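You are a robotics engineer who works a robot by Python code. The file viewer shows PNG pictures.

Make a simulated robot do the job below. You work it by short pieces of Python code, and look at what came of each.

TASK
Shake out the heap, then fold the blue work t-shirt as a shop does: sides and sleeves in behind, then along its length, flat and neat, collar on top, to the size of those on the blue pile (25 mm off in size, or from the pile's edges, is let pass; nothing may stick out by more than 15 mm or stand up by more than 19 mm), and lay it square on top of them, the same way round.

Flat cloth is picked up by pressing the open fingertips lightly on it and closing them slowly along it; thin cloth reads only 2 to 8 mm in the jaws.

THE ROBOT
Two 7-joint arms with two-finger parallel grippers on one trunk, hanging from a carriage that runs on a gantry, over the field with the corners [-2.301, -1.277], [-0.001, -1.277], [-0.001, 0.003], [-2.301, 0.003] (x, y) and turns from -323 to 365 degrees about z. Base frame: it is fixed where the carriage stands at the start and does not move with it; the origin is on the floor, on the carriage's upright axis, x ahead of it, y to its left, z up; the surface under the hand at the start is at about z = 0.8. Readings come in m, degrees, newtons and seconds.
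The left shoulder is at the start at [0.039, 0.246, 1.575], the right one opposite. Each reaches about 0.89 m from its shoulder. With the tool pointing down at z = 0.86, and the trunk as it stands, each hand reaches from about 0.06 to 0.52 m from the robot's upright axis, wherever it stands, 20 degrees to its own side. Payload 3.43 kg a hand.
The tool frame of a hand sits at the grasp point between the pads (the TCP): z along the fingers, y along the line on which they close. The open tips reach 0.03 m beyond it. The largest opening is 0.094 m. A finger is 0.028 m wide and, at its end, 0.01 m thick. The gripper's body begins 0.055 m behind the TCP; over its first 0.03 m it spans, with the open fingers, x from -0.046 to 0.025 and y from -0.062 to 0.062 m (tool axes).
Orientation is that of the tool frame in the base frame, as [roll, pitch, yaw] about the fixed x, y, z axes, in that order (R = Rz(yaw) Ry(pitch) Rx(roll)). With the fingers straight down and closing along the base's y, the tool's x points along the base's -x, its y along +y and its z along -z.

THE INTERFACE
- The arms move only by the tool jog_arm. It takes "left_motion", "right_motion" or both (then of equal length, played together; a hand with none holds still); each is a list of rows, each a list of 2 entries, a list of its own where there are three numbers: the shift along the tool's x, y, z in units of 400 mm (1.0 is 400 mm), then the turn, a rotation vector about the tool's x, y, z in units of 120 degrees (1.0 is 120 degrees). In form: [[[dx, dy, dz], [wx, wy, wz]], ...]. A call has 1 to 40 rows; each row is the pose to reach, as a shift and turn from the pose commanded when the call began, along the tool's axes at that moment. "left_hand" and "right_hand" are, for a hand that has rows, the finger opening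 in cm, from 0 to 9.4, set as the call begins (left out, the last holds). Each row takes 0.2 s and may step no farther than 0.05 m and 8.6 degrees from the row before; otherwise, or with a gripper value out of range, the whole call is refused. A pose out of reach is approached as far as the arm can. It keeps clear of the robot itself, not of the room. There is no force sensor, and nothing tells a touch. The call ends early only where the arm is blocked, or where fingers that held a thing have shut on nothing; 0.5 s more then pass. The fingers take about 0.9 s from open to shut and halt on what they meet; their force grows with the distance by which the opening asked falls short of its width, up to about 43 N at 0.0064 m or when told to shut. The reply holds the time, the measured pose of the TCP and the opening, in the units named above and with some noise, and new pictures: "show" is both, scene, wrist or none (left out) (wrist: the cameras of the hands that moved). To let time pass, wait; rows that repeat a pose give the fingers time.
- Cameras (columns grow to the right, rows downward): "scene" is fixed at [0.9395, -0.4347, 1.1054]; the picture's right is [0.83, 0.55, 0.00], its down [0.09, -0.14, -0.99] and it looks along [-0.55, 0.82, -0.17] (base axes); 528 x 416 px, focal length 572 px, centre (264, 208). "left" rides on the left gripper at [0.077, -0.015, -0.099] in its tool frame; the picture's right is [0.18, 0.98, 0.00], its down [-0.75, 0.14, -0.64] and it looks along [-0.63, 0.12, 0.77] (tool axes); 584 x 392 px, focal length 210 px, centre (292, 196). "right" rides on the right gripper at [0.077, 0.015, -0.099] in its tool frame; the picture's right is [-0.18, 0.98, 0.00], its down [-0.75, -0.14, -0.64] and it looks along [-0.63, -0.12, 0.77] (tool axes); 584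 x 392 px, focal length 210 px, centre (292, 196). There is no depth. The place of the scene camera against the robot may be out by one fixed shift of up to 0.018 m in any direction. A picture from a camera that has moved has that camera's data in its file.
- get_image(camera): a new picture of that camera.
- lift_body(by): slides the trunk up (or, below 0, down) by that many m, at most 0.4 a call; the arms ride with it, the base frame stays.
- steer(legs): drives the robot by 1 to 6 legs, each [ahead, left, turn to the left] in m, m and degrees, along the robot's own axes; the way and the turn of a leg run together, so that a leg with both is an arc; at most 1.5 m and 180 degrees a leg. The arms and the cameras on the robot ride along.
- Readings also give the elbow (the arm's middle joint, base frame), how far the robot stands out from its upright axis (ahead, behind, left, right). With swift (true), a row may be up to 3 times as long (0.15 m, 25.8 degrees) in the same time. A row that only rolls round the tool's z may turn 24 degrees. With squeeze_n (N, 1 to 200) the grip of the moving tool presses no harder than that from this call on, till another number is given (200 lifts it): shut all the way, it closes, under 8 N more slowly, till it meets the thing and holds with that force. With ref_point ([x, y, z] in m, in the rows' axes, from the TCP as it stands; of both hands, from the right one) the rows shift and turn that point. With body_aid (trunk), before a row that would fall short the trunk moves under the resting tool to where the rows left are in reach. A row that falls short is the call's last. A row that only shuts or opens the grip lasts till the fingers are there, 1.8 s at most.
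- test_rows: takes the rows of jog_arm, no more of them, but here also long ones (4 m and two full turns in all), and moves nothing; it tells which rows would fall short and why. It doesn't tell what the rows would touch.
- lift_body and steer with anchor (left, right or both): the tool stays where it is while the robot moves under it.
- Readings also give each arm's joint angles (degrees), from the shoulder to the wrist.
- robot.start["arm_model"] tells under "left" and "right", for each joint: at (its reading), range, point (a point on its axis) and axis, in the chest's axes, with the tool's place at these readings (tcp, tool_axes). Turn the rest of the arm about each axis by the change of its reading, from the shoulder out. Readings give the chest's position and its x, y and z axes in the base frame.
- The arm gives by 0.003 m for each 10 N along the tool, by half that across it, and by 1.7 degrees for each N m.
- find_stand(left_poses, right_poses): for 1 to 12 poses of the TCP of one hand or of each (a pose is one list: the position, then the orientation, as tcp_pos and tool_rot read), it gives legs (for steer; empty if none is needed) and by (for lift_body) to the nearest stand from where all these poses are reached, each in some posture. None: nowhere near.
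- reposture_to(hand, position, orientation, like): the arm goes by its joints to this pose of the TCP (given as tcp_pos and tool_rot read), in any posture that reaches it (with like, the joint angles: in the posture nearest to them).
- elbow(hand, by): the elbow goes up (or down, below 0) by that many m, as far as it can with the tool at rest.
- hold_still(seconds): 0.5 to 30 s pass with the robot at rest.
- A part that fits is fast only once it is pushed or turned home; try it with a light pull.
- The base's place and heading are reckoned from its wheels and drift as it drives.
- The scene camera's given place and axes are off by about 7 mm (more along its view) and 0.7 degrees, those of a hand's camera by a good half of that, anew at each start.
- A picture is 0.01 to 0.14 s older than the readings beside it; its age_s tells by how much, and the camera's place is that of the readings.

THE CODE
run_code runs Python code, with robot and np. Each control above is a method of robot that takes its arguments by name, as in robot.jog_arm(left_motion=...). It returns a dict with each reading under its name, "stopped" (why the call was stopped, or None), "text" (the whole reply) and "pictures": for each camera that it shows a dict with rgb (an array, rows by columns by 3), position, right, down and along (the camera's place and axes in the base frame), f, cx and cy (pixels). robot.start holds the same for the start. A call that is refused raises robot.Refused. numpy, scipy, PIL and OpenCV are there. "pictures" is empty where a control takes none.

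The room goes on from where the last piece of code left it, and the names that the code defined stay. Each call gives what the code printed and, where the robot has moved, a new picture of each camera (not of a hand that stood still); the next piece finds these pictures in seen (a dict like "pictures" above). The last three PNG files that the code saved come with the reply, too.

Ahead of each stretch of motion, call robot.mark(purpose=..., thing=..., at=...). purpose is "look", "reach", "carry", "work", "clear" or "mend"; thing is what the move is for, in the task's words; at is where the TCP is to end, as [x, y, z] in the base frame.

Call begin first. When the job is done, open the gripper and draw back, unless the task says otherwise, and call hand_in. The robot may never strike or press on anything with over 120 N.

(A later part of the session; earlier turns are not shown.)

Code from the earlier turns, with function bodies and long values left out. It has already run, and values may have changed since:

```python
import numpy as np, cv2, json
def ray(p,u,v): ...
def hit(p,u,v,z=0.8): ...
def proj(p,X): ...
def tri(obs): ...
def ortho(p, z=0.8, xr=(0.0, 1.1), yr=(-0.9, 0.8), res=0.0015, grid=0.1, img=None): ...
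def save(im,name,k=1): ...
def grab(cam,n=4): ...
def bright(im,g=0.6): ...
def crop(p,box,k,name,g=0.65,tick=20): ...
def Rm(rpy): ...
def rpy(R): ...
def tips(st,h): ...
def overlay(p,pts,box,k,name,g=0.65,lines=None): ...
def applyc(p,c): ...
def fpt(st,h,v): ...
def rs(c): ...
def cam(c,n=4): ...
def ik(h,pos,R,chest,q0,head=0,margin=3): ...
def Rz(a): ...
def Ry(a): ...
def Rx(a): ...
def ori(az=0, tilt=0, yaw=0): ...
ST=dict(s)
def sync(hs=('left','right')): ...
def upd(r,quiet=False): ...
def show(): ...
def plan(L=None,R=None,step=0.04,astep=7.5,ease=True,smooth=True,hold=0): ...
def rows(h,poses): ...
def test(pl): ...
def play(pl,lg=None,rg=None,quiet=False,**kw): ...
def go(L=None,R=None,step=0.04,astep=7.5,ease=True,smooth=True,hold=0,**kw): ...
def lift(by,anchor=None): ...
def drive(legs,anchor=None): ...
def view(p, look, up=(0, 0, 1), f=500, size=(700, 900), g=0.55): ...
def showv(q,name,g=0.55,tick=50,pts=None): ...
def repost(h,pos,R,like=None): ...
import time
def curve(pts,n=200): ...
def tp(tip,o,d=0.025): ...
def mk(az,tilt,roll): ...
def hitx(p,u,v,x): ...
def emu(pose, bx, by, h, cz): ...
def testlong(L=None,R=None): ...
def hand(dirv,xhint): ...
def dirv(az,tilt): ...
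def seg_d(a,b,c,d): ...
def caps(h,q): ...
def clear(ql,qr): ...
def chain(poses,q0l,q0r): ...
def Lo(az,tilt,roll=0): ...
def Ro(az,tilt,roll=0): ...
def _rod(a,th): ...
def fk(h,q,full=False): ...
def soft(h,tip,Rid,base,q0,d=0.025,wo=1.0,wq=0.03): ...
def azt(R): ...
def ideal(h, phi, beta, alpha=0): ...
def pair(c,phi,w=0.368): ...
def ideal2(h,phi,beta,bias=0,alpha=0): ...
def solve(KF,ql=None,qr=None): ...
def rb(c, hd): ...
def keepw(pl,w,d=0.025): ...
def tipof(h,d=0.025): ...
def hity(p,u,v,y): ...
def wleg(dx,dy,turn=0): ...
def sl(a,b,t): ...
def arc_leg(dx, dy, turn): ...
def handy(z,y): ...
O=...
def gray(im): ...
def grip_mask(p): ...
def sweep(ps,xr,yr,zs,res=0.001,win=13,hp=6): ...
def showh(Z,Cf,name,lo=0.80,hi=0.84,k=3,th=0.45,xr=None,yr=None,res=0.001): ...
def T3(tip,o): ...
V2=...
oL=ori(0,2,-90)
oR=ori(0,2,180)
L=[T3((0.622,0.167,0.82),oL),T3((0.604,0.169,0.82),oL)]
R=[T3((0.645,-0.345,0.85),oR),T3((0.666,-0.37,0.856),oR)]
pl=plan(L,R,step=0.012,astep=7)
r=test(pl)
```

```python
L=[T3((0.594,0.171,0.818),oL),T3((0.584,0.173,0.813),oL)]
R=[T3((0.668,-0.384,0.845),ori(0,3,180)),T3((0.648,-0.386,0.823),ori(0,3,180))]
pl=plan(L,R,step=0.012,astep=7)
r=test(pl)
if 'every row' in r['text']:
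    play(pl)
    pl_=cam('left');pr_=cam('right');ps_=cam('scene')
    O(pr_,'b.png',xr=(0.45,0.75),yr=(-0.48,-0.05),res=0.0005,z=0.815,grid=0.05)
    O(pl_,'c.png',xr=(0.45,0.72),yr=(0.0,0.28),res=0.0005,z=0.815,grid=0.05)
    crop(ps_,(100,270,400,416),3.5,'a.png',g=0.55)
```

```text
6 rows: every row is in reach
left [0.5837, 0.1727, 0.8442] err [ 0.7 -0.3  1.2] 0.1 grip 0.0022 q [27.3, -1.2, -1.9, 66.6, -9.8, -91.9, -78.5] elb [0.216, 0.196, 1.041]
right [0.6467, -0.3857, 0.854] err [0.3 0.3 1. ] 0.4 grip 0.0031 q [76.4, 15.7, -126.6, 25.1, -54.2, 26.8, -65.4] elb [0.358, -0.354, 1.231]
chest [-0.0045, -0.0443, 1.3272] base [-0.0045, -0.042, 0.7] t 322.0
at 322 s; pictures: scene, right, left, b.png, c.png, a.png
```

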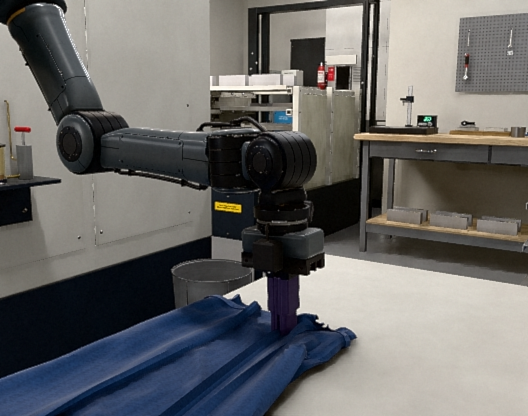

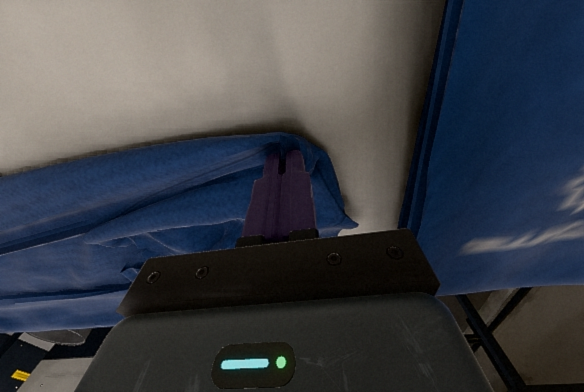

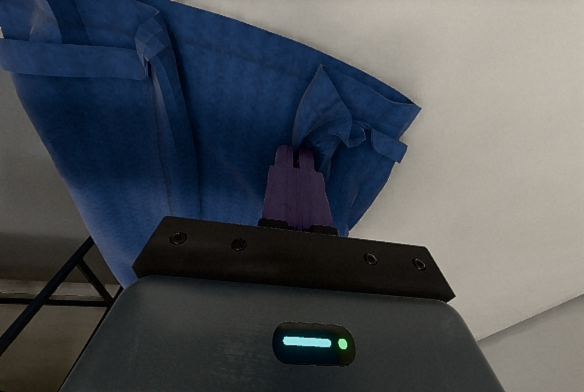

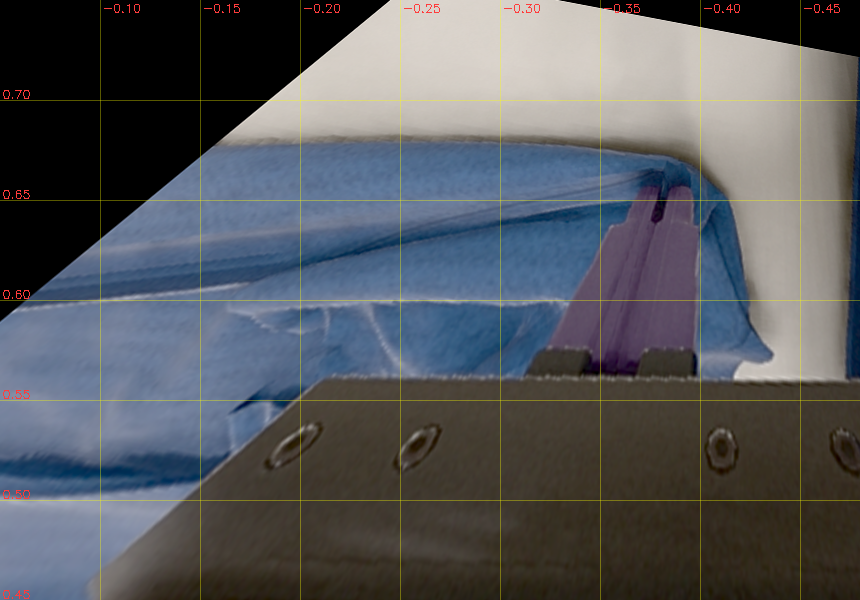

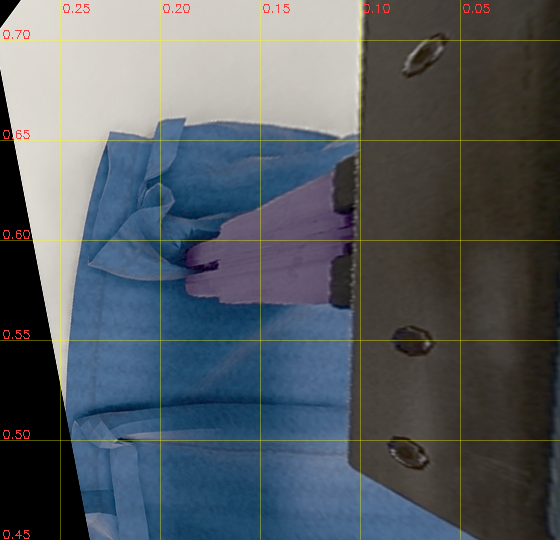

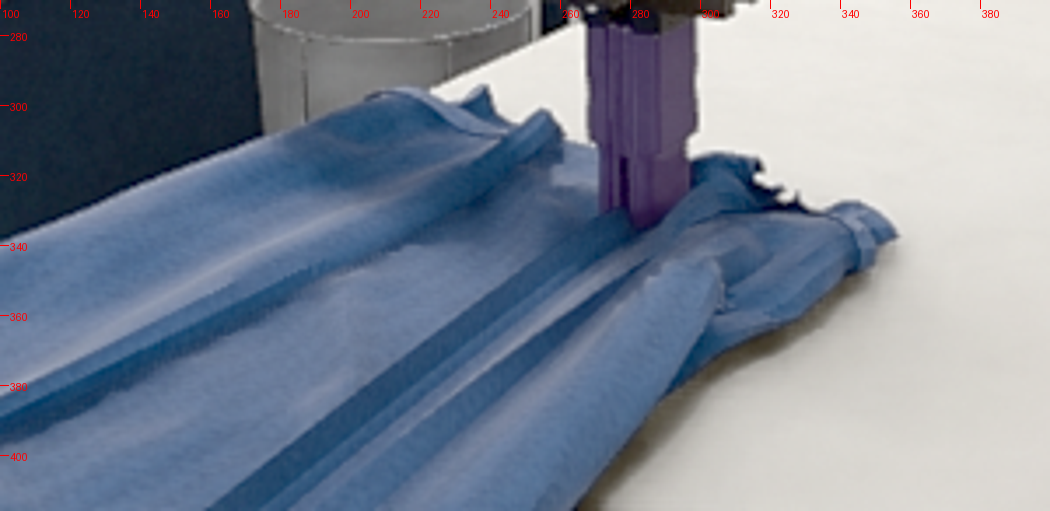

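```python
robot.mark(purpose='clear',thing='blue work t-shirt',at=[0.63,-0.38,0.93])
go(L=[(None,None)],R=[(None,None)],hold=3,lg=2.0,rg=2.6,quiet=True)
L=[((0.584,0.172,0.88),oL),((0.60,0.13,0.95),ori(0,2,-80))]
R=[((0.647,-0.386,0.89),ori(0,3,180)),((0.625,-0.375,0.94),ori(0,2,180))]
pl=plan(L,R,step=0.025,astep=7)
r=test(pl)
if 'every row' in r['text']:
    play(pl)
    V4=[cam('left'),cam('right'),cam('scene')]
    O(V4[1],'b.png',xr=(0.36,0.75),yr=(-0.48,0.1),res=0.0006,z=0.815,grid=0.05)
    O(V4[0],'c.png',xr=(0.36,0.75),yr=(-0.1,0.28),res=0.0006,z=0.815,grid=0.05)
    crop(V4[2],(50,270,400,416),3.2,'a.png',g=0.55)
```

```text
6 rows: every row is in reach
left [0.6007, 0.1297, 0.9507] err [ 0.7 -0.3  0.7] 0.2 grip 0.0202 q [33.2, -4.9, -4.9, 74.0, -5.4, -105.7, -68.8] elb [0.244, 0.173, 1.062]
right [0.6252, -0.375, 0.9408] err [0.2 0.  0.8] 0.3 grip 0.0262 q [88.8, 29.2, -117.2, 53.3, -64.5, 14.2, -61.1] elb [0.348, -0.428, 1.307]
chest [-0.0047, -0.0444, 1.3272] base [-0.0045, -0.042, 0.7] t 325.5
at 326 s; pictures: scene, right, left, b.png, c.png, a.png
```

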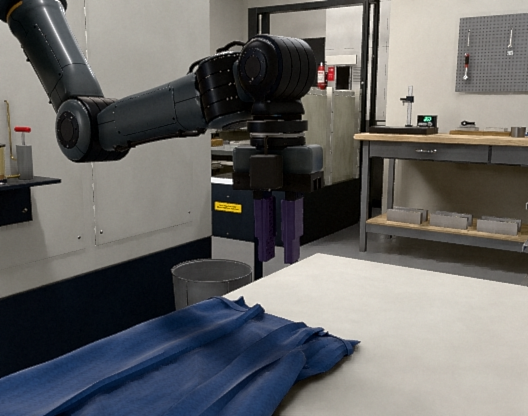

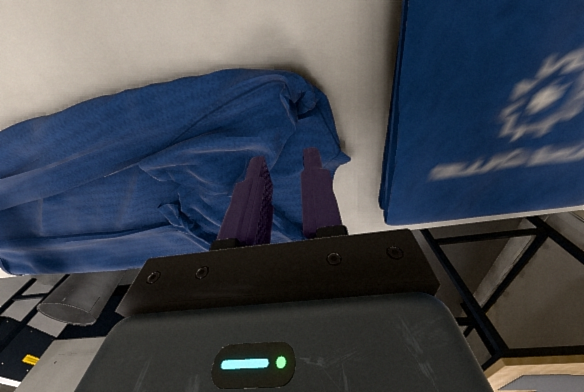

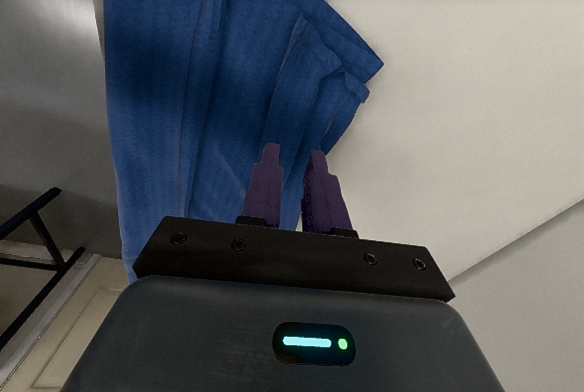

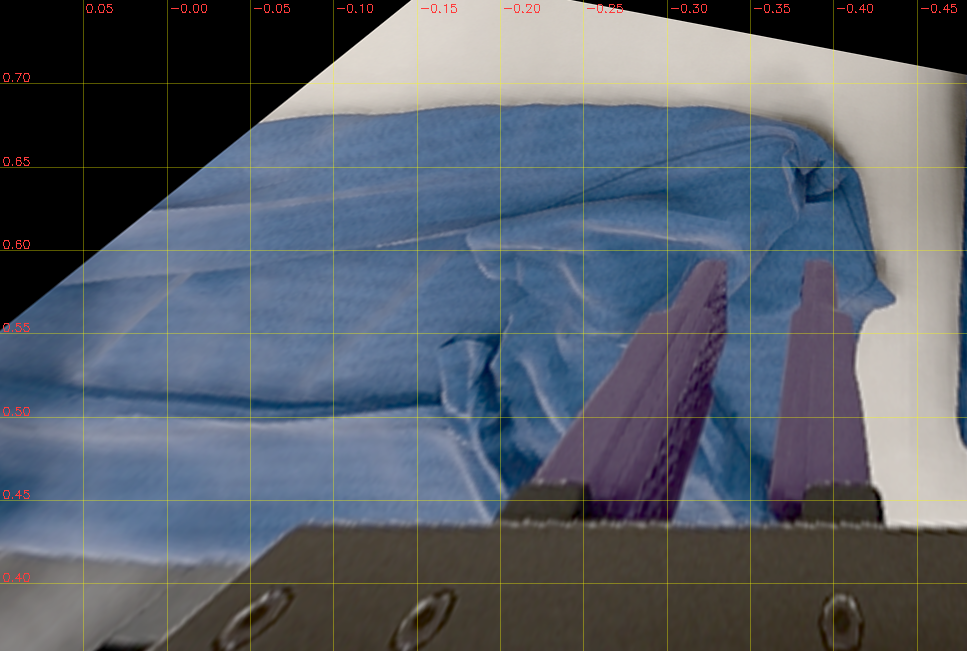

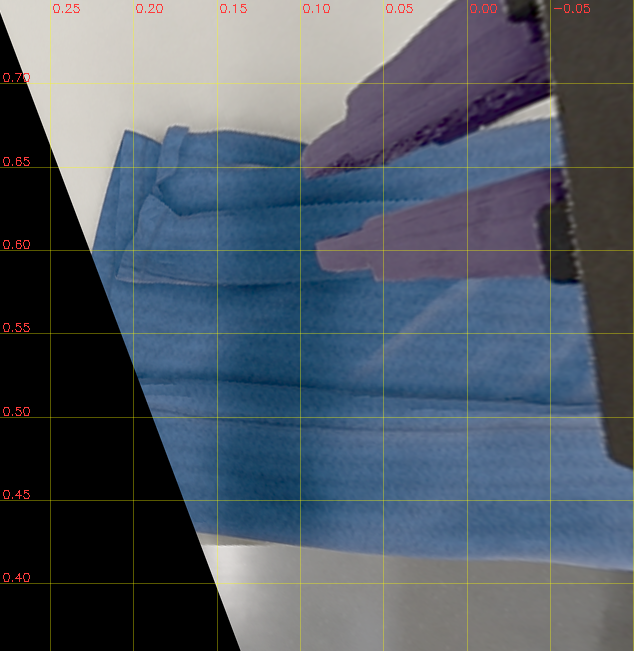

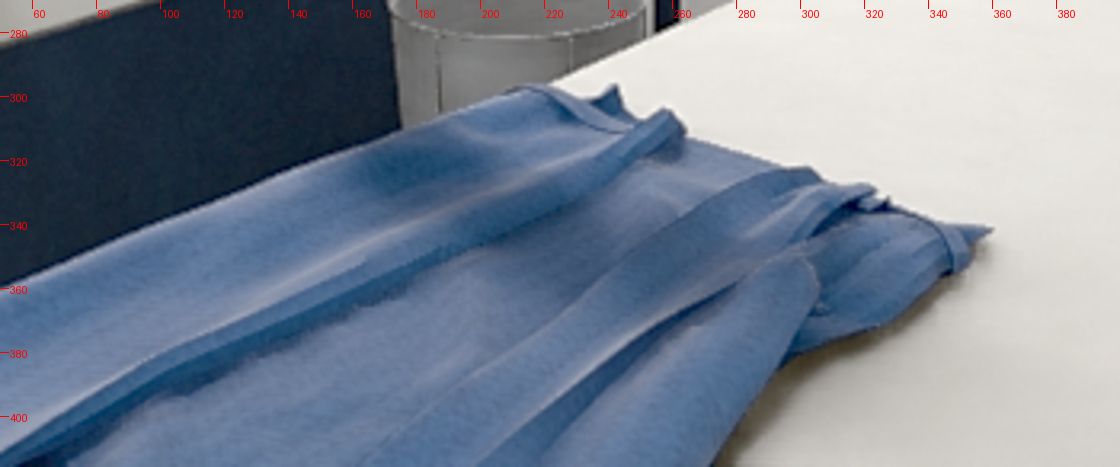

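```python
robot.mark(purpose='reach',thing='blue work t-shirt: shoulders',at=[0.6,-0.42,0.95])
L=[((0.555,0.085,0.955),ori(0,5,-65))]
R=[((0.635,-0.425,0.94),ori(0,2,180))]
pl=plan(L,R,step=0.025,astep=7)
r=test(pl)
if 'every row' in r['text']:
    play(pl,lg=3.5,rg=3.5)
    V5=[cam('left'),cam('right'),cam('scene')]
    Z,Cf=sweep([V4[0],V5[0]],(0.38,0.72),(-0.15,0.25),np.arange(0.798,0.85,0.001),win=11)
    showh(Z,Cf,'a.png',th=0.4,k=3,hi=0.85)
    Z,Cf=sweep([V4[1],V5[1]],(0.38,0.72),(-0.45,-0.05),np.arange(0.798,0.86,0.001),win=11)
    showh(Z,Cf,'b.png',th=0.4,k=3,hi=0.85)
    O(V5[0],'c.png',xr=(0.36,0.75),yr=(-0.3,0.28),res=0.0006,z=0.815,grid=0.05)
```

```text
4 rows: every row is in reach
left [0.555, 0.0855, 0.9558] err [0.  0.5 0.8] 0.3 grip 0.0352 q [25.4, -3.7, -15.9, 87.3, 6.9, -107.9, -56.2] elb [0.205, 0.174, 1.034]
right [0.635, -0.4255, 0.9409] err [ 0.  -0.5  0.9] 0.3 grip 0.0352 q [88.1, 28.9, -120.3, 44.0, -63.9, 19.8, -68.4] elb [0.349, -0.427, 1.3]
chest [-0.0047, -0.0444, 1.3263] base [-0.0045, -0.0421, 0.7] t 326.8
at 327 s; pictures: scene, right, left, a.png, b.png, c.png
```

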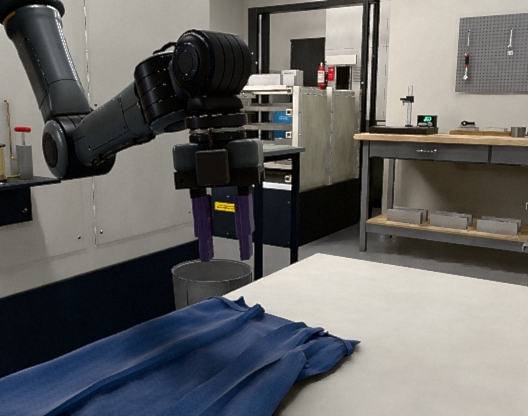

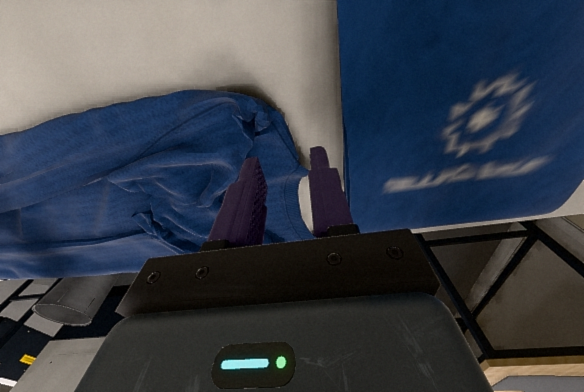

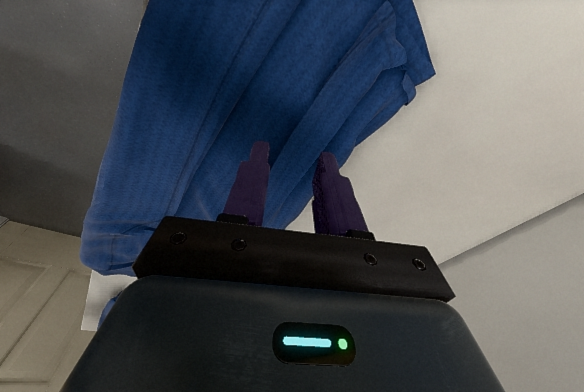

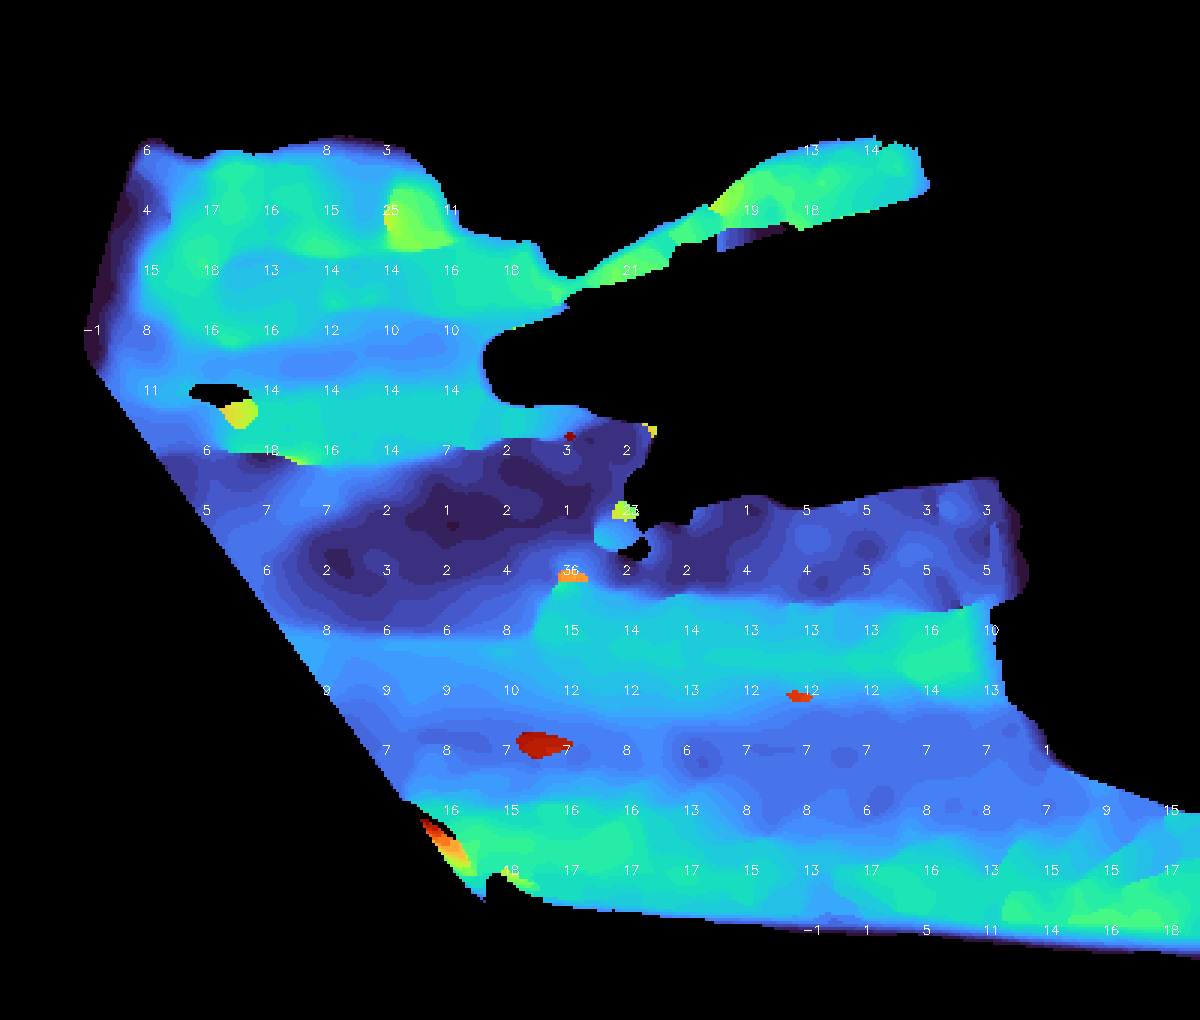

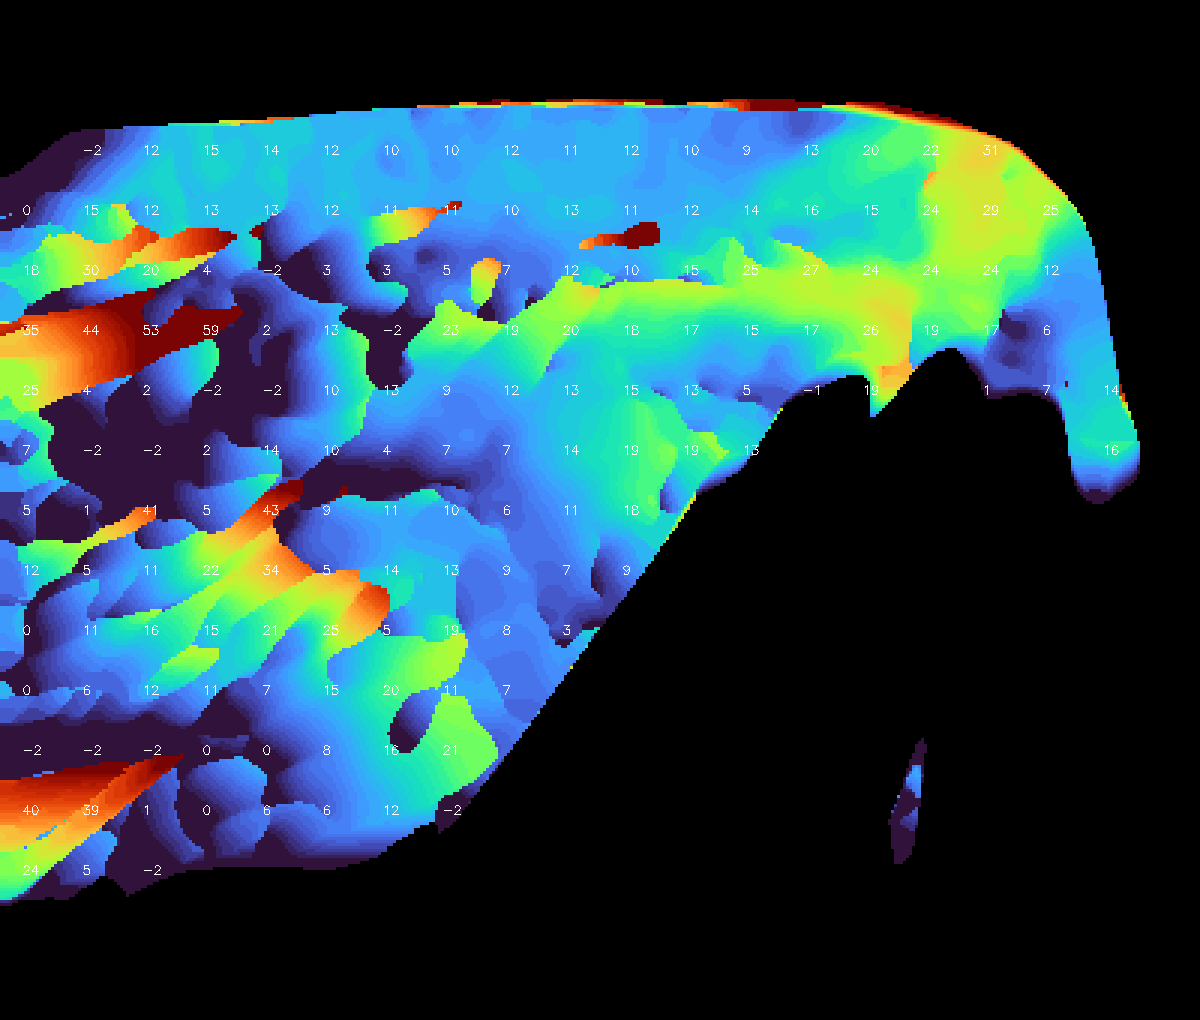

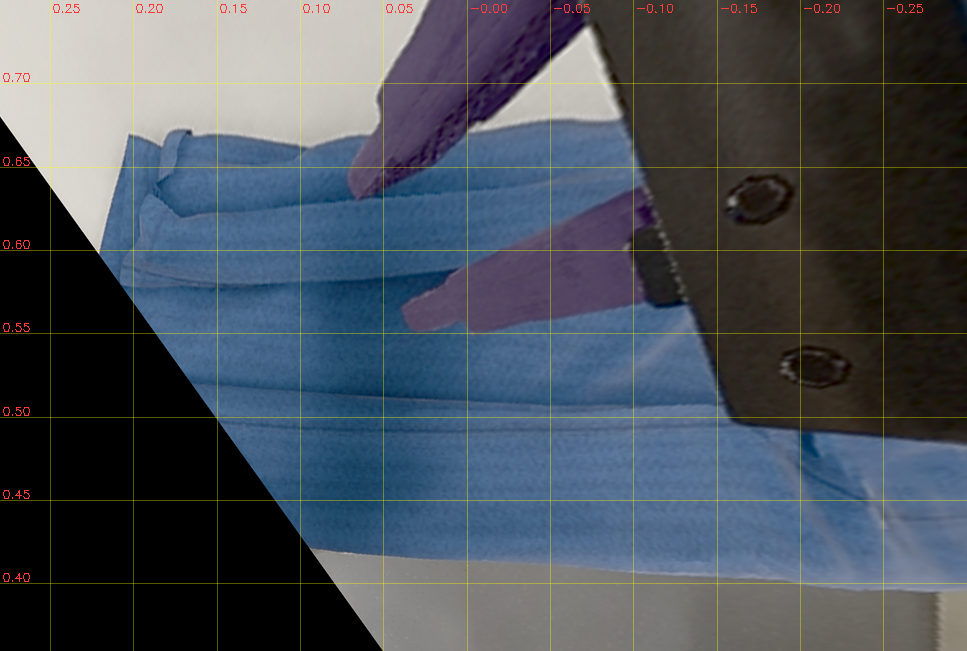

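```python
print(ST['robot x, y, heading'],{k:ST[k] for k in ST if 'stand' in k or 'out' in k})
def arc(yf=-0.08,tpn=0.315,xl=0.415,xr=0.655):
    K=[]
    for s,t in [(-1,0),(-0.5,0),(0,0),(0,0),(0.5,0),(1,0)]:
        y=yf+s*tpn;z=0.805+(1-abs(s))*tpn+(0.025 if s>0.9 else 0)
        K.append((y,z))
    return K
for hd,cz,by1,by2 in [(25,1.40,-0.33,-0.02),(32,1.42,-0.36,-0.04)]:
    print(hd,cz)
    P=[]
    for i,(y,z) in enumerate(arc()):
        by=by1 if i<3 else by2
        tl=[0,10,20,20,10,0][i]
        P.append((T3((0.415,y,z),ori(30,tl+3,0)),T3((0.655,y,z),ori(30,tl+3,180)),(-0.004,by,hd,cz)))
    chain(P,[30,20,-60,90,40,-40,0],[88,29,-120,44,-64,20,-68])
```

```text
[-0.0045, -0.0421, 0.7] {'stands out': [0.74, 0.09, 0.31, 0.46], "left joints allow a turn about the tool's z of": [140.0, -20.0], "right joints allow a turn about the tool's z of": [270.0, -120.0], 'right hand out of reach, approached as far as the arm can': 'row 1'}
25 1.4
L [ 24. -20. -61.  52. -25. -72.  63.] 18 5 [ 0.11 -0.16  1.12] | R [  67.   28. -111.   45.  -50.    5.  -41.] 0 0 [ 0.45 -0.54  1.27] | clr 0.145
L [  15.  -10.  -41.   92.  -32. -103.   49.] 0 0 [ 0.06 -0.12  1.09] | R [  82.   25. -104.   66.  -61.   -8.  -24.] 0 0 [ 0.47 -0.51  1.35] | clr 0.125
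L [  21.    3.  -35.  118.   -0. -112.   10.] 7 4 [ 0.06 -0.03  1.09] | R [ 94.   7. -99.  55. -68.  -8. -17.] 0 0 [ 0.45 -0.4   1.42] | clr 0.121
L [  35.  -20.  -72.   93.   10. -112.   39.] 11 6 [0.16 0.17 1.15] | R [ 96.  60. -99. 103. -67. -12. -24.] 0 0 [ 0.43 -0.39  1.42] | clr 0.116
L [  19.   -5.  -54.   94.    6. -102.   22.] 0 0 [0.07 0.23 1.09] | R [  81.   24. -104.   65.  -61.   -8.  -24.] 0 0 [ 0.47 -0.19  1.34] | clr 0.125
L [ 14.  -4. -24.  75.  -5. -88.   4.] 0 0 [0.04 0.23 1.08] | R [  68.  -13. -144.   13.  -35.   28.   -6.] 46 12 [ 0.36 -0.02  1.25] | clr 0.066
32 1.42
L [ 23. -20. -65.  50. -23. -67.  57.] 25 7 [ 0.09 -0.18  1.14] | R [  64.   34. -110.   49.  -47.    3.  -37.] 0 0 [ 0.47 -0.55  1.28] | clr 0.158
L [ 18. -11. -44.  86. -32. -98.  45.] 0 0 [ 0.05 -0.14  1.11] | R [  79.   31. -103.   68.  -59.  -10.  -21.] 0 0 [ 0.49 -0.51  1.36] | clr 0.125
L [  19.  -11.  -24.  109.  -30. -112.   19.] 0 0 [ 0.05 -0.12  1.12] | R [ 92.  13. -99.  58. -68. -11. -14.] 0 0 [ 0.47 -0.41  1.43] | clr 0.116
L [  36.  -20.  -79.   93.   21. -112.   29.] 15 4 [0.13 0.17 1.17] | R [ 94.  68. -99. 107. -66. -15. -21.] 0 0 [ 0.45 -0.4   1.43] | clr 0.111
L [ 20.  -8. -58.  87.  15. -97.  11.] 0 0 [0.05 0.2  1.11] | R [  79.   32. -103.   69.  -59.  -11.  -21.] 0 0 [ 0.49 -0.2   1.35] | clr 0.125
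L [ 19.  -9. -27.  64.   1. -82.  -4.] 0 0 [0.05 0.21 1.11] | R [  66.   -8. -144.   13.  -33.   29.   -3.] 43 11 [ 0.37 -0.02  1.26] | clr 0.071
at 327 s; pictures: none, as the robot has not moved
```

```python
def half(first,yf=-0.08,tpn=0.315):
    S=[-1,-0.5,0] if first else [0,0.5,1]
    return [(yf+s*tpn,0.805+(1-abs(s))*tpn+(0.025 if s>0.9 else 0)) for s in S]
import itertools
res=[]
t0=time.time()
for first in (True,False):
    res=[]
    for hd,cz,by in itertools.product([15,30,45],[1.25,1.35,1.45],[-0.30,-0.36,-0.42] if first else [0.0,-0.05]):
        ql=np.array([70,50,-110,100,-50,0,60.]);qr=np.array([88,29,-120,44,-64,20,-68.]);E=[];Q=[]
        for (y,z) in half(first):
            ql,e1,a1,_=soft('left',np.array([0.415,y,z]),ori(0,0,0),(-0.004,by,hd,cz),ql,d=0.03)
            qr,e2,a2,_=soft('right',np.array([0.655,y,z]),ori(0,0,180),(-0.004,by,hd,cz),qr,d=0.03)
            E.append((round(a1+e1),round(a2+e2),round(clear(ql,qr),2)));Q.append((ql.round(0),qr.round(0)))
        w=[1,0.4,0.25] if first else [0.25,0.4,1]
        res.append((sum(wi*(e[0]+e[1]) for wi,e in zip(w,E))+sum(max(0,0.06-e[2])*1000 for e in E),hd,cz,by,E,Q))
    res.sort(key=lambda r:r[0])
    print('first' if first else 'second')
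    for r in res[:7]: print(round(r[0]),r[1:5])
    for q in res[0][5]: print(q)
print(time.time()-t0)
```

```text
first
30 (30, 1.25, -0.42, [(5, 0, np.float64(0.11)), (0, 0, np.float64(0.06)), (0, 19, np.float64(0.04))])
31 (30, 1.35, -0.42, [(7, 0, np.float64(0.12)), (0, 0, np.float64(0.05)), (0, 16, np.float64(0.05))])
37 (30, 1.25, -0.36, [(14, 0, np.float64(0.15)), (0, 0, np.float64(0.09)), (0, 12, np.float64(0.04))])
39 (30, 1.35, -0.36, [(17, 0, np.float64(0.15)), (0, 0, np.float64(0.09)), (0, 8, np.float64(0.04))])
43 (45, 1.35, -0.36, [(39, 0, np.float64(0.19)), (9, 0, np.float64(0.14)), (0, 0, np.float64(0.07))])
44 (45, 1.25, -0.42, [(21, 0, np.float64(0.16)), (2, 0, np.float64(0.12)), (0, 8, np.float64(0.04))])
45 (45, 1.25, -0.36, [(31, 0, np.float64(0.18)), (8, 0, np.float64(0.14)), (0, 2, np.float64(0.05))])
(array([ 70., -17., -94.,  65., -78., -18., 140.]), array([  84.,   33., -110.,   64.,  -67.,    6.,  -27.]))
(array([ 101.,    1., -103.,   86.,  -78.,   12.,  146.]), array([  99.,    5., -121.,   37.,  -78.,   29.,  -26.]))
(array([ 125.,   13., -116.,   83.,  -78.,   36.,  126.]), array([ 110.,  -13., -141.,   24.,  -56.,   53.,   -5.]))
second
15 (30, 1.25, -0.05, [(12, 0, np.float64(0.1)), (0, 0, np.float64(0.09)), (0, 12, np.float64(0.06))])
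19 (45, 1.25, -0.05, [(30, 16, np.float64(0.13)), (8, 9, np.float64(0.14)), (0, 1, np.float64(0.06))])
20 (45, 1.35, -0.05, [(32, 12, np.float64(0.16)), (8, 0, np.float64(0.14)), (1, 5, np.float64(0.07))])
23 (45, 1.35, 0.0, [(42, 7, np.float64(0.14)), (15, 2, np.float64(0.15)), (2, 2, np.float64(0.11))])
24 (30, 1.35, -0.05, [(13, 0, np.float64(0.13)), (0, 0, np.float64(0.08)), (0, 21, np.float64(0.07))])
27 (30, 1.35, 0.0, [(22, 0, np.float64(0.15)), (0, 0, np.float64(0.1)), (0, 12, np.float64(0.05))])
30 (30, 1.25, 0.0, [(21, 1, np.float64(0.13)), (0, 0, np.float64(0.09)), (0, 5, np.float64(0.04))])
(array([123., -17., -94.,  81., -67.,  31., 166.]), array([ 133.,   35., -137.,   80.,  -78.,   37.,  -26.]))
(array([ 111.,   -9., -114.,   87.,  -64.,   22.,  157.]), array([ 108.,   16., -132.,   62.,  -65.,   32.,  -13.]))
(array([  98.,    5., -127.,   82.,  -55.,   13.,  139.]), array([  84.,   -9., -141.,   22.,  -45.,   36.,   -5.]))
17.177138805389404
at 327 s; pictures: none, as the robot has not moved
```

```python
for first,(hd,cz,by) in [(True,(30,1.35,-0.42)),(True,(33,1.38,-0.42)),(False,(33,1.33,-0.02)),(False,(36,1.36,-0.02))]:
  print(first,hd,cz,by)
  for q0 in ([25,-4,-30,87,7,-100,0.],[70,30,-100,90,-50,0,100.]):
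    ql=np.array(q0);qr=np.array([88,29,-120,44,-64,20,-68.])
    for (y,z) in half(first):
        ql,e1,a1,Ql=soft('left',np.array([0.415,y,z]),ori(0,0,0),(-0.004,by,hd,cz),ql,d=0.03)
        qr,e2,a2,Qr=soft('right',np.array([0.655,y,z]),ori(0,0,180),(-0.004,by,hd,cz),qr,d=0.03)
        print('  ',round(y,2),round(z,2),ql.round(0),round(a1),azt(Ql)[:2],'|',qr.round(0),round(a2),azt(Qr)[:2],round(clear(ql,qr),2))
    print()
```

```text
True 30 1.35 -0.42
   -0.4 0.81 [ 58. -17. -96.  54. -65. -26. 125.] 7 [-44.   7.] | [  73.   25. -110.   47.  -59.    6.  -34.] 0 [-168.    0.] 0.12
   -0.24 0.96 [  86.    0. -101.   79.  -78.   -2.  140.] 0 [-65.   0.] | [  86.    0. -119.   24.  -73.   24.  -31.] 0 [41.  0.] 0.05
   -0.08 1.12 [ 110.   16. -110.   85.  -78.   21.  128.] 0 [9. 0.] | [ 101.  -14. -141.   22.  -53.   48.   -4.] 16 [57. 16.] 0.05

   -0.4 0.81 [ 58. -17. -96.  54. -65. -26. 125.] 7 [-44.   7.] | [  73.   25. -110.   47.  -59.    6.  -34.] 0 [-168.    0.] 0.12
   -0.24 0.96 [  86.    0. -101.   79.  -78.   -2.  140.] 0 [-65.   0.] | [  86.    0. -119.   24.  -73.   24.  -31.] 0 [41.  0.] 0.05
   -0.08 1.12 [ 110.   16. -110.   85.  -78.   21.  128.] 0 [9. 0.] | [ 101.  -14. -141.   22.  -53.   48.   -4.] 16 [57. 16.] 0.05

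True 33 1.38 -0.42
   -0.4 0.81 [  58.  -17. -107.   55.  -53.  -20.  124.] 13 [-43.  13.] | [  69.   28. -110.   45.  -56.    6.  -34.] 0 [-165.    0.] 0.15
   -0.24 0.96 [  81.   -4. -100.   72.  -78.   -6.  134.] 0 [-112.    0.] | [  84.    7. -113.   31.  -72.   17.  -30.] 0 [43.  0.] 0.07
   -0.08 1.12 [ 106.   12. -108.   81.  -78.   17.  125.] 0 [8. 0.] | [  98.  -11. -141.   22.  -55.   47.   -6.] 14 [57. 14.] 0.05

   -0.4 0.81 [  58.  -17. -107.   55.  -53.  -19.  124.] 13 [-43.  13.] | [  69.   28. -110.   45.  -56.    6.  -34.] 0 [-165.    0.] 0.15
   -0.24 0.96 [  81.   -4. -100.   72.  -78.   -6.  134.] 0 [-114.    0.] | [  84.    7. -113.   31.  -72.   17.  -30.] 0 [43.  0.] 0.07
   -0.08 1.12 [ 106.   12. -108.   81.  -78.   17.  125.] 0 [8. 0.] | [  98.  -11. -141.   22.  -55.   47.   -6.] 14 [57. 14.] 0.05

False 33 1.33 -0.02
   -0.08 1.12 [  55.  -17.  -96.  107.   46. -101.   32.] 51 [-0. 51.] | [ 127.   50. -132.   88.  -78.   23.  -24.] 0 [-178.    0.] 0.06
code42:28: RuntimeWarning: invalid value encountered in arccos
  z=R[:,2];az=np.degrees(np.arctan2(z[1],z[0]));t=np.degrees(np.arccos(-z[2]))
numpy/linalg/_linalg.py:2431: RuntimeWarning: invalid value encountered in det
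  r = _umath_linalg.det(a, signature=signature)
Traceback (most recent call last):
  File "code117", line 8, in <module>
    print('  ',round(y,2),round(z,2),ql.round(0),round(a1),azt(Ql)[:2],'|',qr.round(0),round(a2),azt(Qr)[:2],round(clear(ql,qr),2))
                                                                                                 ~~~^^^^
  File "code42", line 29, in azt
    ro=np.degrees(Rot.from_matrix(ori(az,t,az).T@R).as_rotvec()[2]);return np.round([az,t,ro])
                  ~~~~~~~~~~~~~~~^^^^^^^^^^^^^^^^^^
numpy.linalg.LinAlgError: SVD did not converge
at 327 s; pictures: none, as the robot has not moved
```

```python
def tl(Q):
    z=Q[:,2];return (round(np.degrees(np.arctan2(z[1],z[0]))),round(np.degrees(np.arccos(np.clip(-z[2],-1,1)))))
for first,(hd,cz,by) in [(False,(30,1.35,-0.06)),(False,(33,1.33,-0.04)),(False,(33,1.28,-0.05))]:
  for yw in (0,180):
    print(first,hd,cz,by,yw)
    ql=np.array([110,16,-110,85,-78,21,128.-(180 if yw else 0)]);qr=np.array([110,29,-120,70,-64,20,-28.])
    for (y,z) in half(first):
        ql,e1,a1,Ql=soft('left',np.array([0.415,y,z]),ori(0,0,yw),(-0.004,by,hd,cz),ql,d=0.03)
        qr,e2,a2,Qr=soft('right',np.array([0.655,y,z]),ori(0,0,180),(-0.004,by,hd,cz),qr,d=0.03)
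        eL=Rz(hd)@fk('left',ql,True)[2][3]+[0,by,cz]
        print('  ',round(y,2),round(z,2),ql.round(0),round(a1),tl(Ql),eL.round(2),'|',qr.round(0),round(a2),tl(Qr),round(clear(ql,qr),2))
```

```text
False 30 1.35 -0.06 0
   -0.08 1.12 [105. -17. -94.  82. -73.  14. 162.] 11 (-62, 11) [0.24 0.21 1.43] | [ 117.   41. -124.   82.  -78.   22.  -23.] 0 (-148, 0) 0.13
   0.08 0.96 [  94.   -8. -112.   80.  -68.    8.  149.] 0 (104, 0) [0.24 0.27 1.36] | [  94.   13. -126.   51.  -64.   24.  -18.] 0 (42, 0) 0.08
   0.23 0.83 [  82.    3. -124.   67.  -55.    5.  128.] 0 (53, 0) [0.2  0.34 1.29] | [  73.   -7. -141.   22.  -28.   21.    0.] 23 (51, 23) 0.07
False 30 1.35 -0.06 180
   -0.08 1.12 [105. -17. -94.  82. -73.  14. -18.] 11 (-62, 11) [0.24 0.21 1.43] | [ 117.   41. -124.   82.  -78.   22.  -23.] 0 (-148, 0) 0.1
   0.08 0.96 [  94.   -8. -113.   80.  -68.    8.  -31.] 0 (104, 0) [0.24 0.27 1.36] | [  94.   13. -126.   51.  -64.   24.  -18.] 0 (42, 0) 0.08
   0.23 0.83 [  83.    3. -125.   68.  -55.    6.  -52.] 0 (59, 0) [0.2  0.34 1.29] | [  73.   -7. -141.   22.  -28.   21.    0.] 23 (51, 23) 0.05
False 33 1.33 -0.04 0
   -0.08 1.12 [108. -17. -94.  85. -64.  15. 165.] 18 (-63, 18) [0.22 0.24 1.43] | [ 125.   47. -130.   87.  -78.   23.  -23.] 0 (-154, 0) 0.15
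   0.08 0.96 [  99.  -15. -114.   78.  -65.   13.  151.] 0 (-12, 0) [0.23 0.27 1.37] | [  99.   23. -127.   64.  -63.   22.  -14.] 0 (44, 0) 0.1
   0.23 0.83 [  85.   -2. -125.   68.  -55.    8.  131.] 0 (42, 0) [0.2  0.34 1.28] | [  76.   -5. -141.   22.  -38.   30.   -3.] 13 (52, 13) 0.06
False 33 1.33 -0.04 180
   -0.08 1.12 [108. -17. -94.  85. -64.  15. -15.] 18 (-63, 18) [0.22 0.24 1.43] | [ 125.   47. -130.   87.  -78.   23.  -23.] 0 (-154, 0) 0.1
   0.08 0.96 [  99.  -15. -115.   79.  -65.   14.  -28.] 0 (-5, 0) [0.23 0.27 1.37] | [  99.   23. -127.   64.  -63.   22.  -14.] 0 (44, 0) 0.08
   0.23 0.83 [  87.   -4. -130.   69.  -52.   11.  -46.] 0 (77, 0) [0.21 0.33 1.29] | [  76.   -5. -141.   22.  -38.   30.   -3.] 13 (52, 13) 0.06
False 33 1.28 -0.05 0
   -0.08 1.12 [118. -17. -94.  84. -63.  25. 166.] 15 (-61, 15) [0.2  0.22 1.43] | [ 132.   42. -136.   85.  -78.   31.  -23.] 0 (170, 0) 0.13
   0.08 0.96 [ 108.  -13. -115.   83.  -63.   21.  154.] 0 (35, 0) [0.22 0.26 1.37] | [ 106.   21. -131.   66.  -63.   27.  -11.] 0 (47, 0) 0.1
   0.23 0.83 [  95.   -2. -130.   76.  -51.   14.  138.] 0 (100, 0) [0.2  0.33 1.29] | [  81.   -6. -141.   22.  -44.   35.   -4.] 11 (53, 11) 0.06
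False 33 1.28 -0.05 180
   -0.08 1.12 [120. -17. -96.  84. -61.  26. -12.] 15 (-61, 15) [0.2  0.22 1.43] | [ 132.   42. -136.   85.  -78.   31.  -23.] 0 (170, 0) 0.1
   0.08 0.96 [ 107.  -13. -115.   83.  -64.   20.  -26.] 0 (-35, 0) [0.22 0.26 1.36] | [ 106.   21. -131.   66.  -63.   27.  -11.] 0 (47, 0) 0.08
   0.23 0.83 [  94.   -1. -128.   75.  -54.   13.  -44.] 0 (74, 0) [0.2  0.34 1.28] | [  81.   -6. -141.   22.  -44.   35.   -4.] 11 (53, 11) 0.06
at 327 s; pictures: none, as the robot has not moved
```

```python
def tleg(x,y,hd):
    b=ST['robot x, y, heading'];th=np.radians(hd-b[2]);d=np.array([x-b[0],y-b[1],0])
    v=Rz(-b[2]-np.degrees(th)/2)@d
    k=1 if abs(th)<1e-4 else (th/2)/np.sin(th/2)
    return [float(v[0]*k),float(v[1]*k),float(np.degrees(th))]
robot.mark(purpose='reach',thing='blue work t-shirt: shoulders',at=[0.655,-0.395,0.835])
leg=tleg(-0.006,-0.41,31);print(leg)
r=drive([leg]);print(r['text'][:300])
V6=[cam('left'),cam('right')]
O(V6[1],'b.png',xr=(0.36,0.8),yr=(-0.55,0.1),res=0.0007,z=0.815,grid=0.05)
O(V6[0],'c.png',xr=(0.3,0.75),yr=(-0.45,0.28),res=0.0008,z=0.815,grid=0.05)
```

```text
[-0.10312121082399821, -0.35765590144180254, 30.299999999999997]
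left [0.4117, -0.0198, 0.9559] err [0. 0. 0.] 0.0 grip 0.0352 q [25.3, -3.7, -15.8, 87.4, 6.8, -107.9, -56.2] elb [0.065, -0.123, 1.034]
right [0.7404, -0.4182, 0.9409] err [0. 0. 0.] 0.0 grip 0.0352 q [88.1, 28.8, -120.2, 44.1, -63.9, 19.8, -68.4] elb [0.495, -0.566, 1.301]
chest [-0.0039, -0.4162, 1.3263] base [-0.0057, -0.4162, 31.4] t 329.3
clock: 329.3
left_tcp_pos: [0.4117, -0.0198, 0.9559]
left_tool_rot: [175.4, 2.1, 145.3]
left_grip_width: 0.0352
left_joint angles: [25.3, -3.7, -15.8, 87.4, 6.8, -107.9, -56.2]
left_elbow: [0.065, -0.123, 1.034]
right_tcp_pos: [0.7404, -0.4182, 0.9409]
right_tool_rot: [180.0, -2.2, 30.4]
right_grip_
at 329 s; pictures: scene, right, left, b.png, c.png
```

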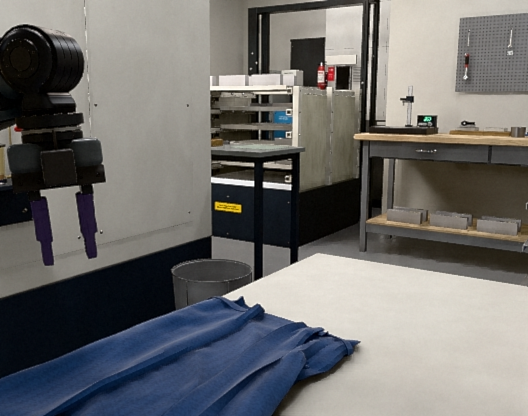

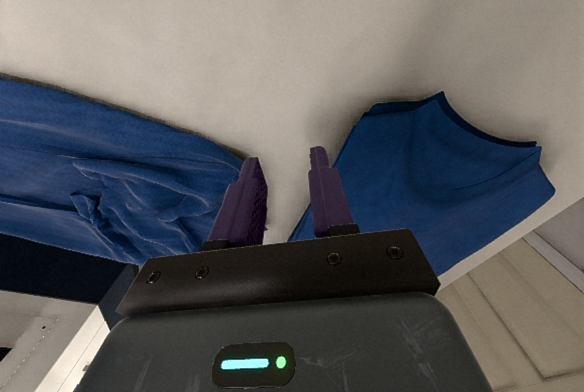

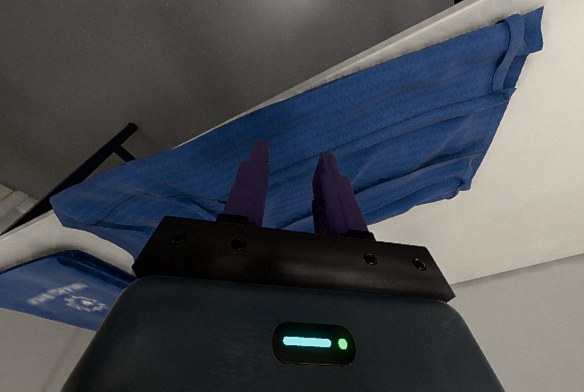

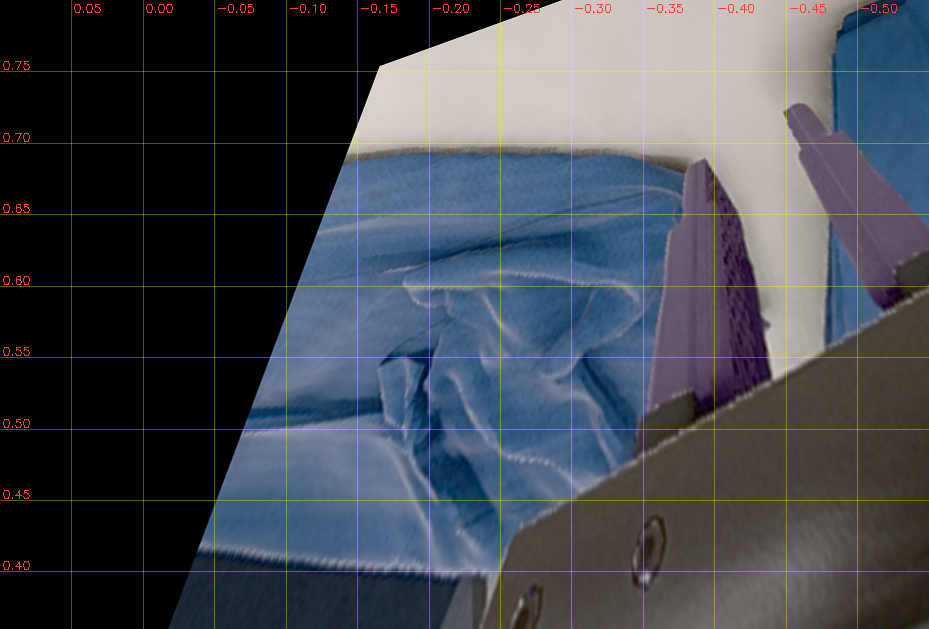

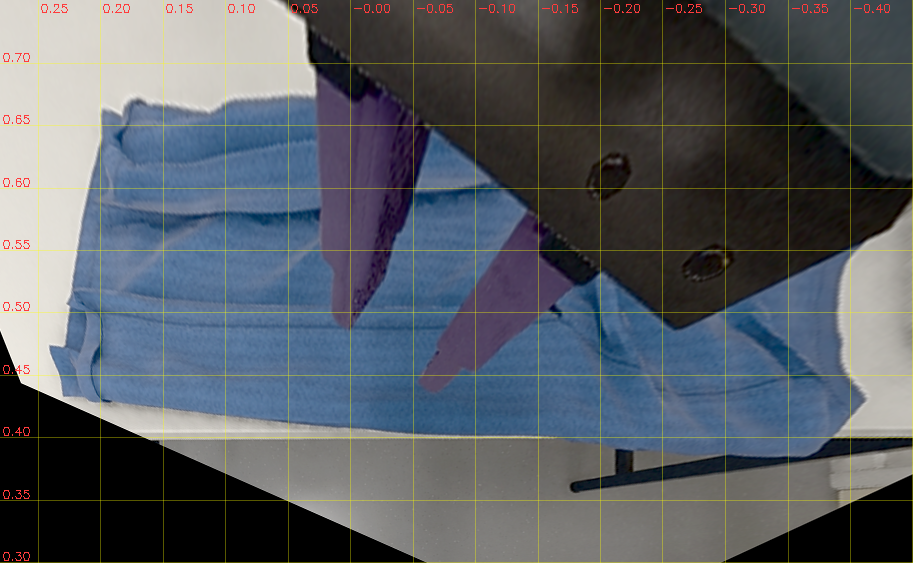

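```python
b=ST['robot x, y, heading'];BS=(b[0],b[1],b[2],ST['chest position'][2])
for tip in [(0.415,-0.375,0.90),(0.415,-0.39,0.805)]:
    ql,e1,a1,Ql=soft('left',np.array(tip),ori(0,0,0),BS,np.array([65,-17,-96,62,-70,-20,130.]),d=0.03)
    print(ql.round(0),e1,a1,tl(Ql))
oNL=ori(-45,6,0)
p,R_=T3((0.412,-0.372,0.90),oNL)
q,e,a=ik('left',p,R_,np.array([BS[0],BS[1],BS[3]]),np.array([65,-12,-96,62,-70,-20,130.]),BS[2]);print(q.round(0),e,a)
pl=plan(R=[T3((0.66,-0.40,0.895),ori(0,2,180))],step=0.03)
r=test(pl)
if 'every row' in r['text'] and e<1:
    play(pl,quiet=True)
    repost('left',p,R_,q)
    V7=[cam('left'),cam('right')]
    O(V7[1],'b.png',xr=(0.5,0.75),yr=(-0.5,-0.25),res=0.0003,z=0.815,grid=0.025)
    O(V7[0],'c.png',xr=(0.33,0.58),yr=(-0.5,-0.25),res=0.0003,z=0.808,grid=0.025)
```

```text
[ 74. -17. -96.  67. -78. -13. 141.] 0.030259035496922704 4.413478722135122 (-51, 4)
[ 57. -17. -91.  56. -69. -29. 124.] 0.06114463516566745 7.678021928582718 (-44, 8)
[ 71. -14. -91.  69. -80. -19. 140.] 0.0005609179620071224 0.00011423529142838624
6 rows: every row is in reach
left [0.4103, -0.3701, 0.9295] err [0. 0. 0.] 0.0 grip 0.0352 q [75.6, -14.5, -98.2, 71.7, -75.5, -13.0, 143.7] elb [0.227, -0.124, 1.243]
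right [0.6591, -0.4009, 0.9254] err [ 0.1 -0.9  0.4] 0.1 grip 0.0352 q [84.8, 38.4, -107.4, 69.4, -68.3, 1.4, -26.5] elb [0.496, -0.62, 1.292]
chest [-0.0037, -0.417, 1.3267] base [-0.0056, -0.4166, 31.4] t 335.3
at 335 s; pictures: scene, right, left, b.png, c.png
```

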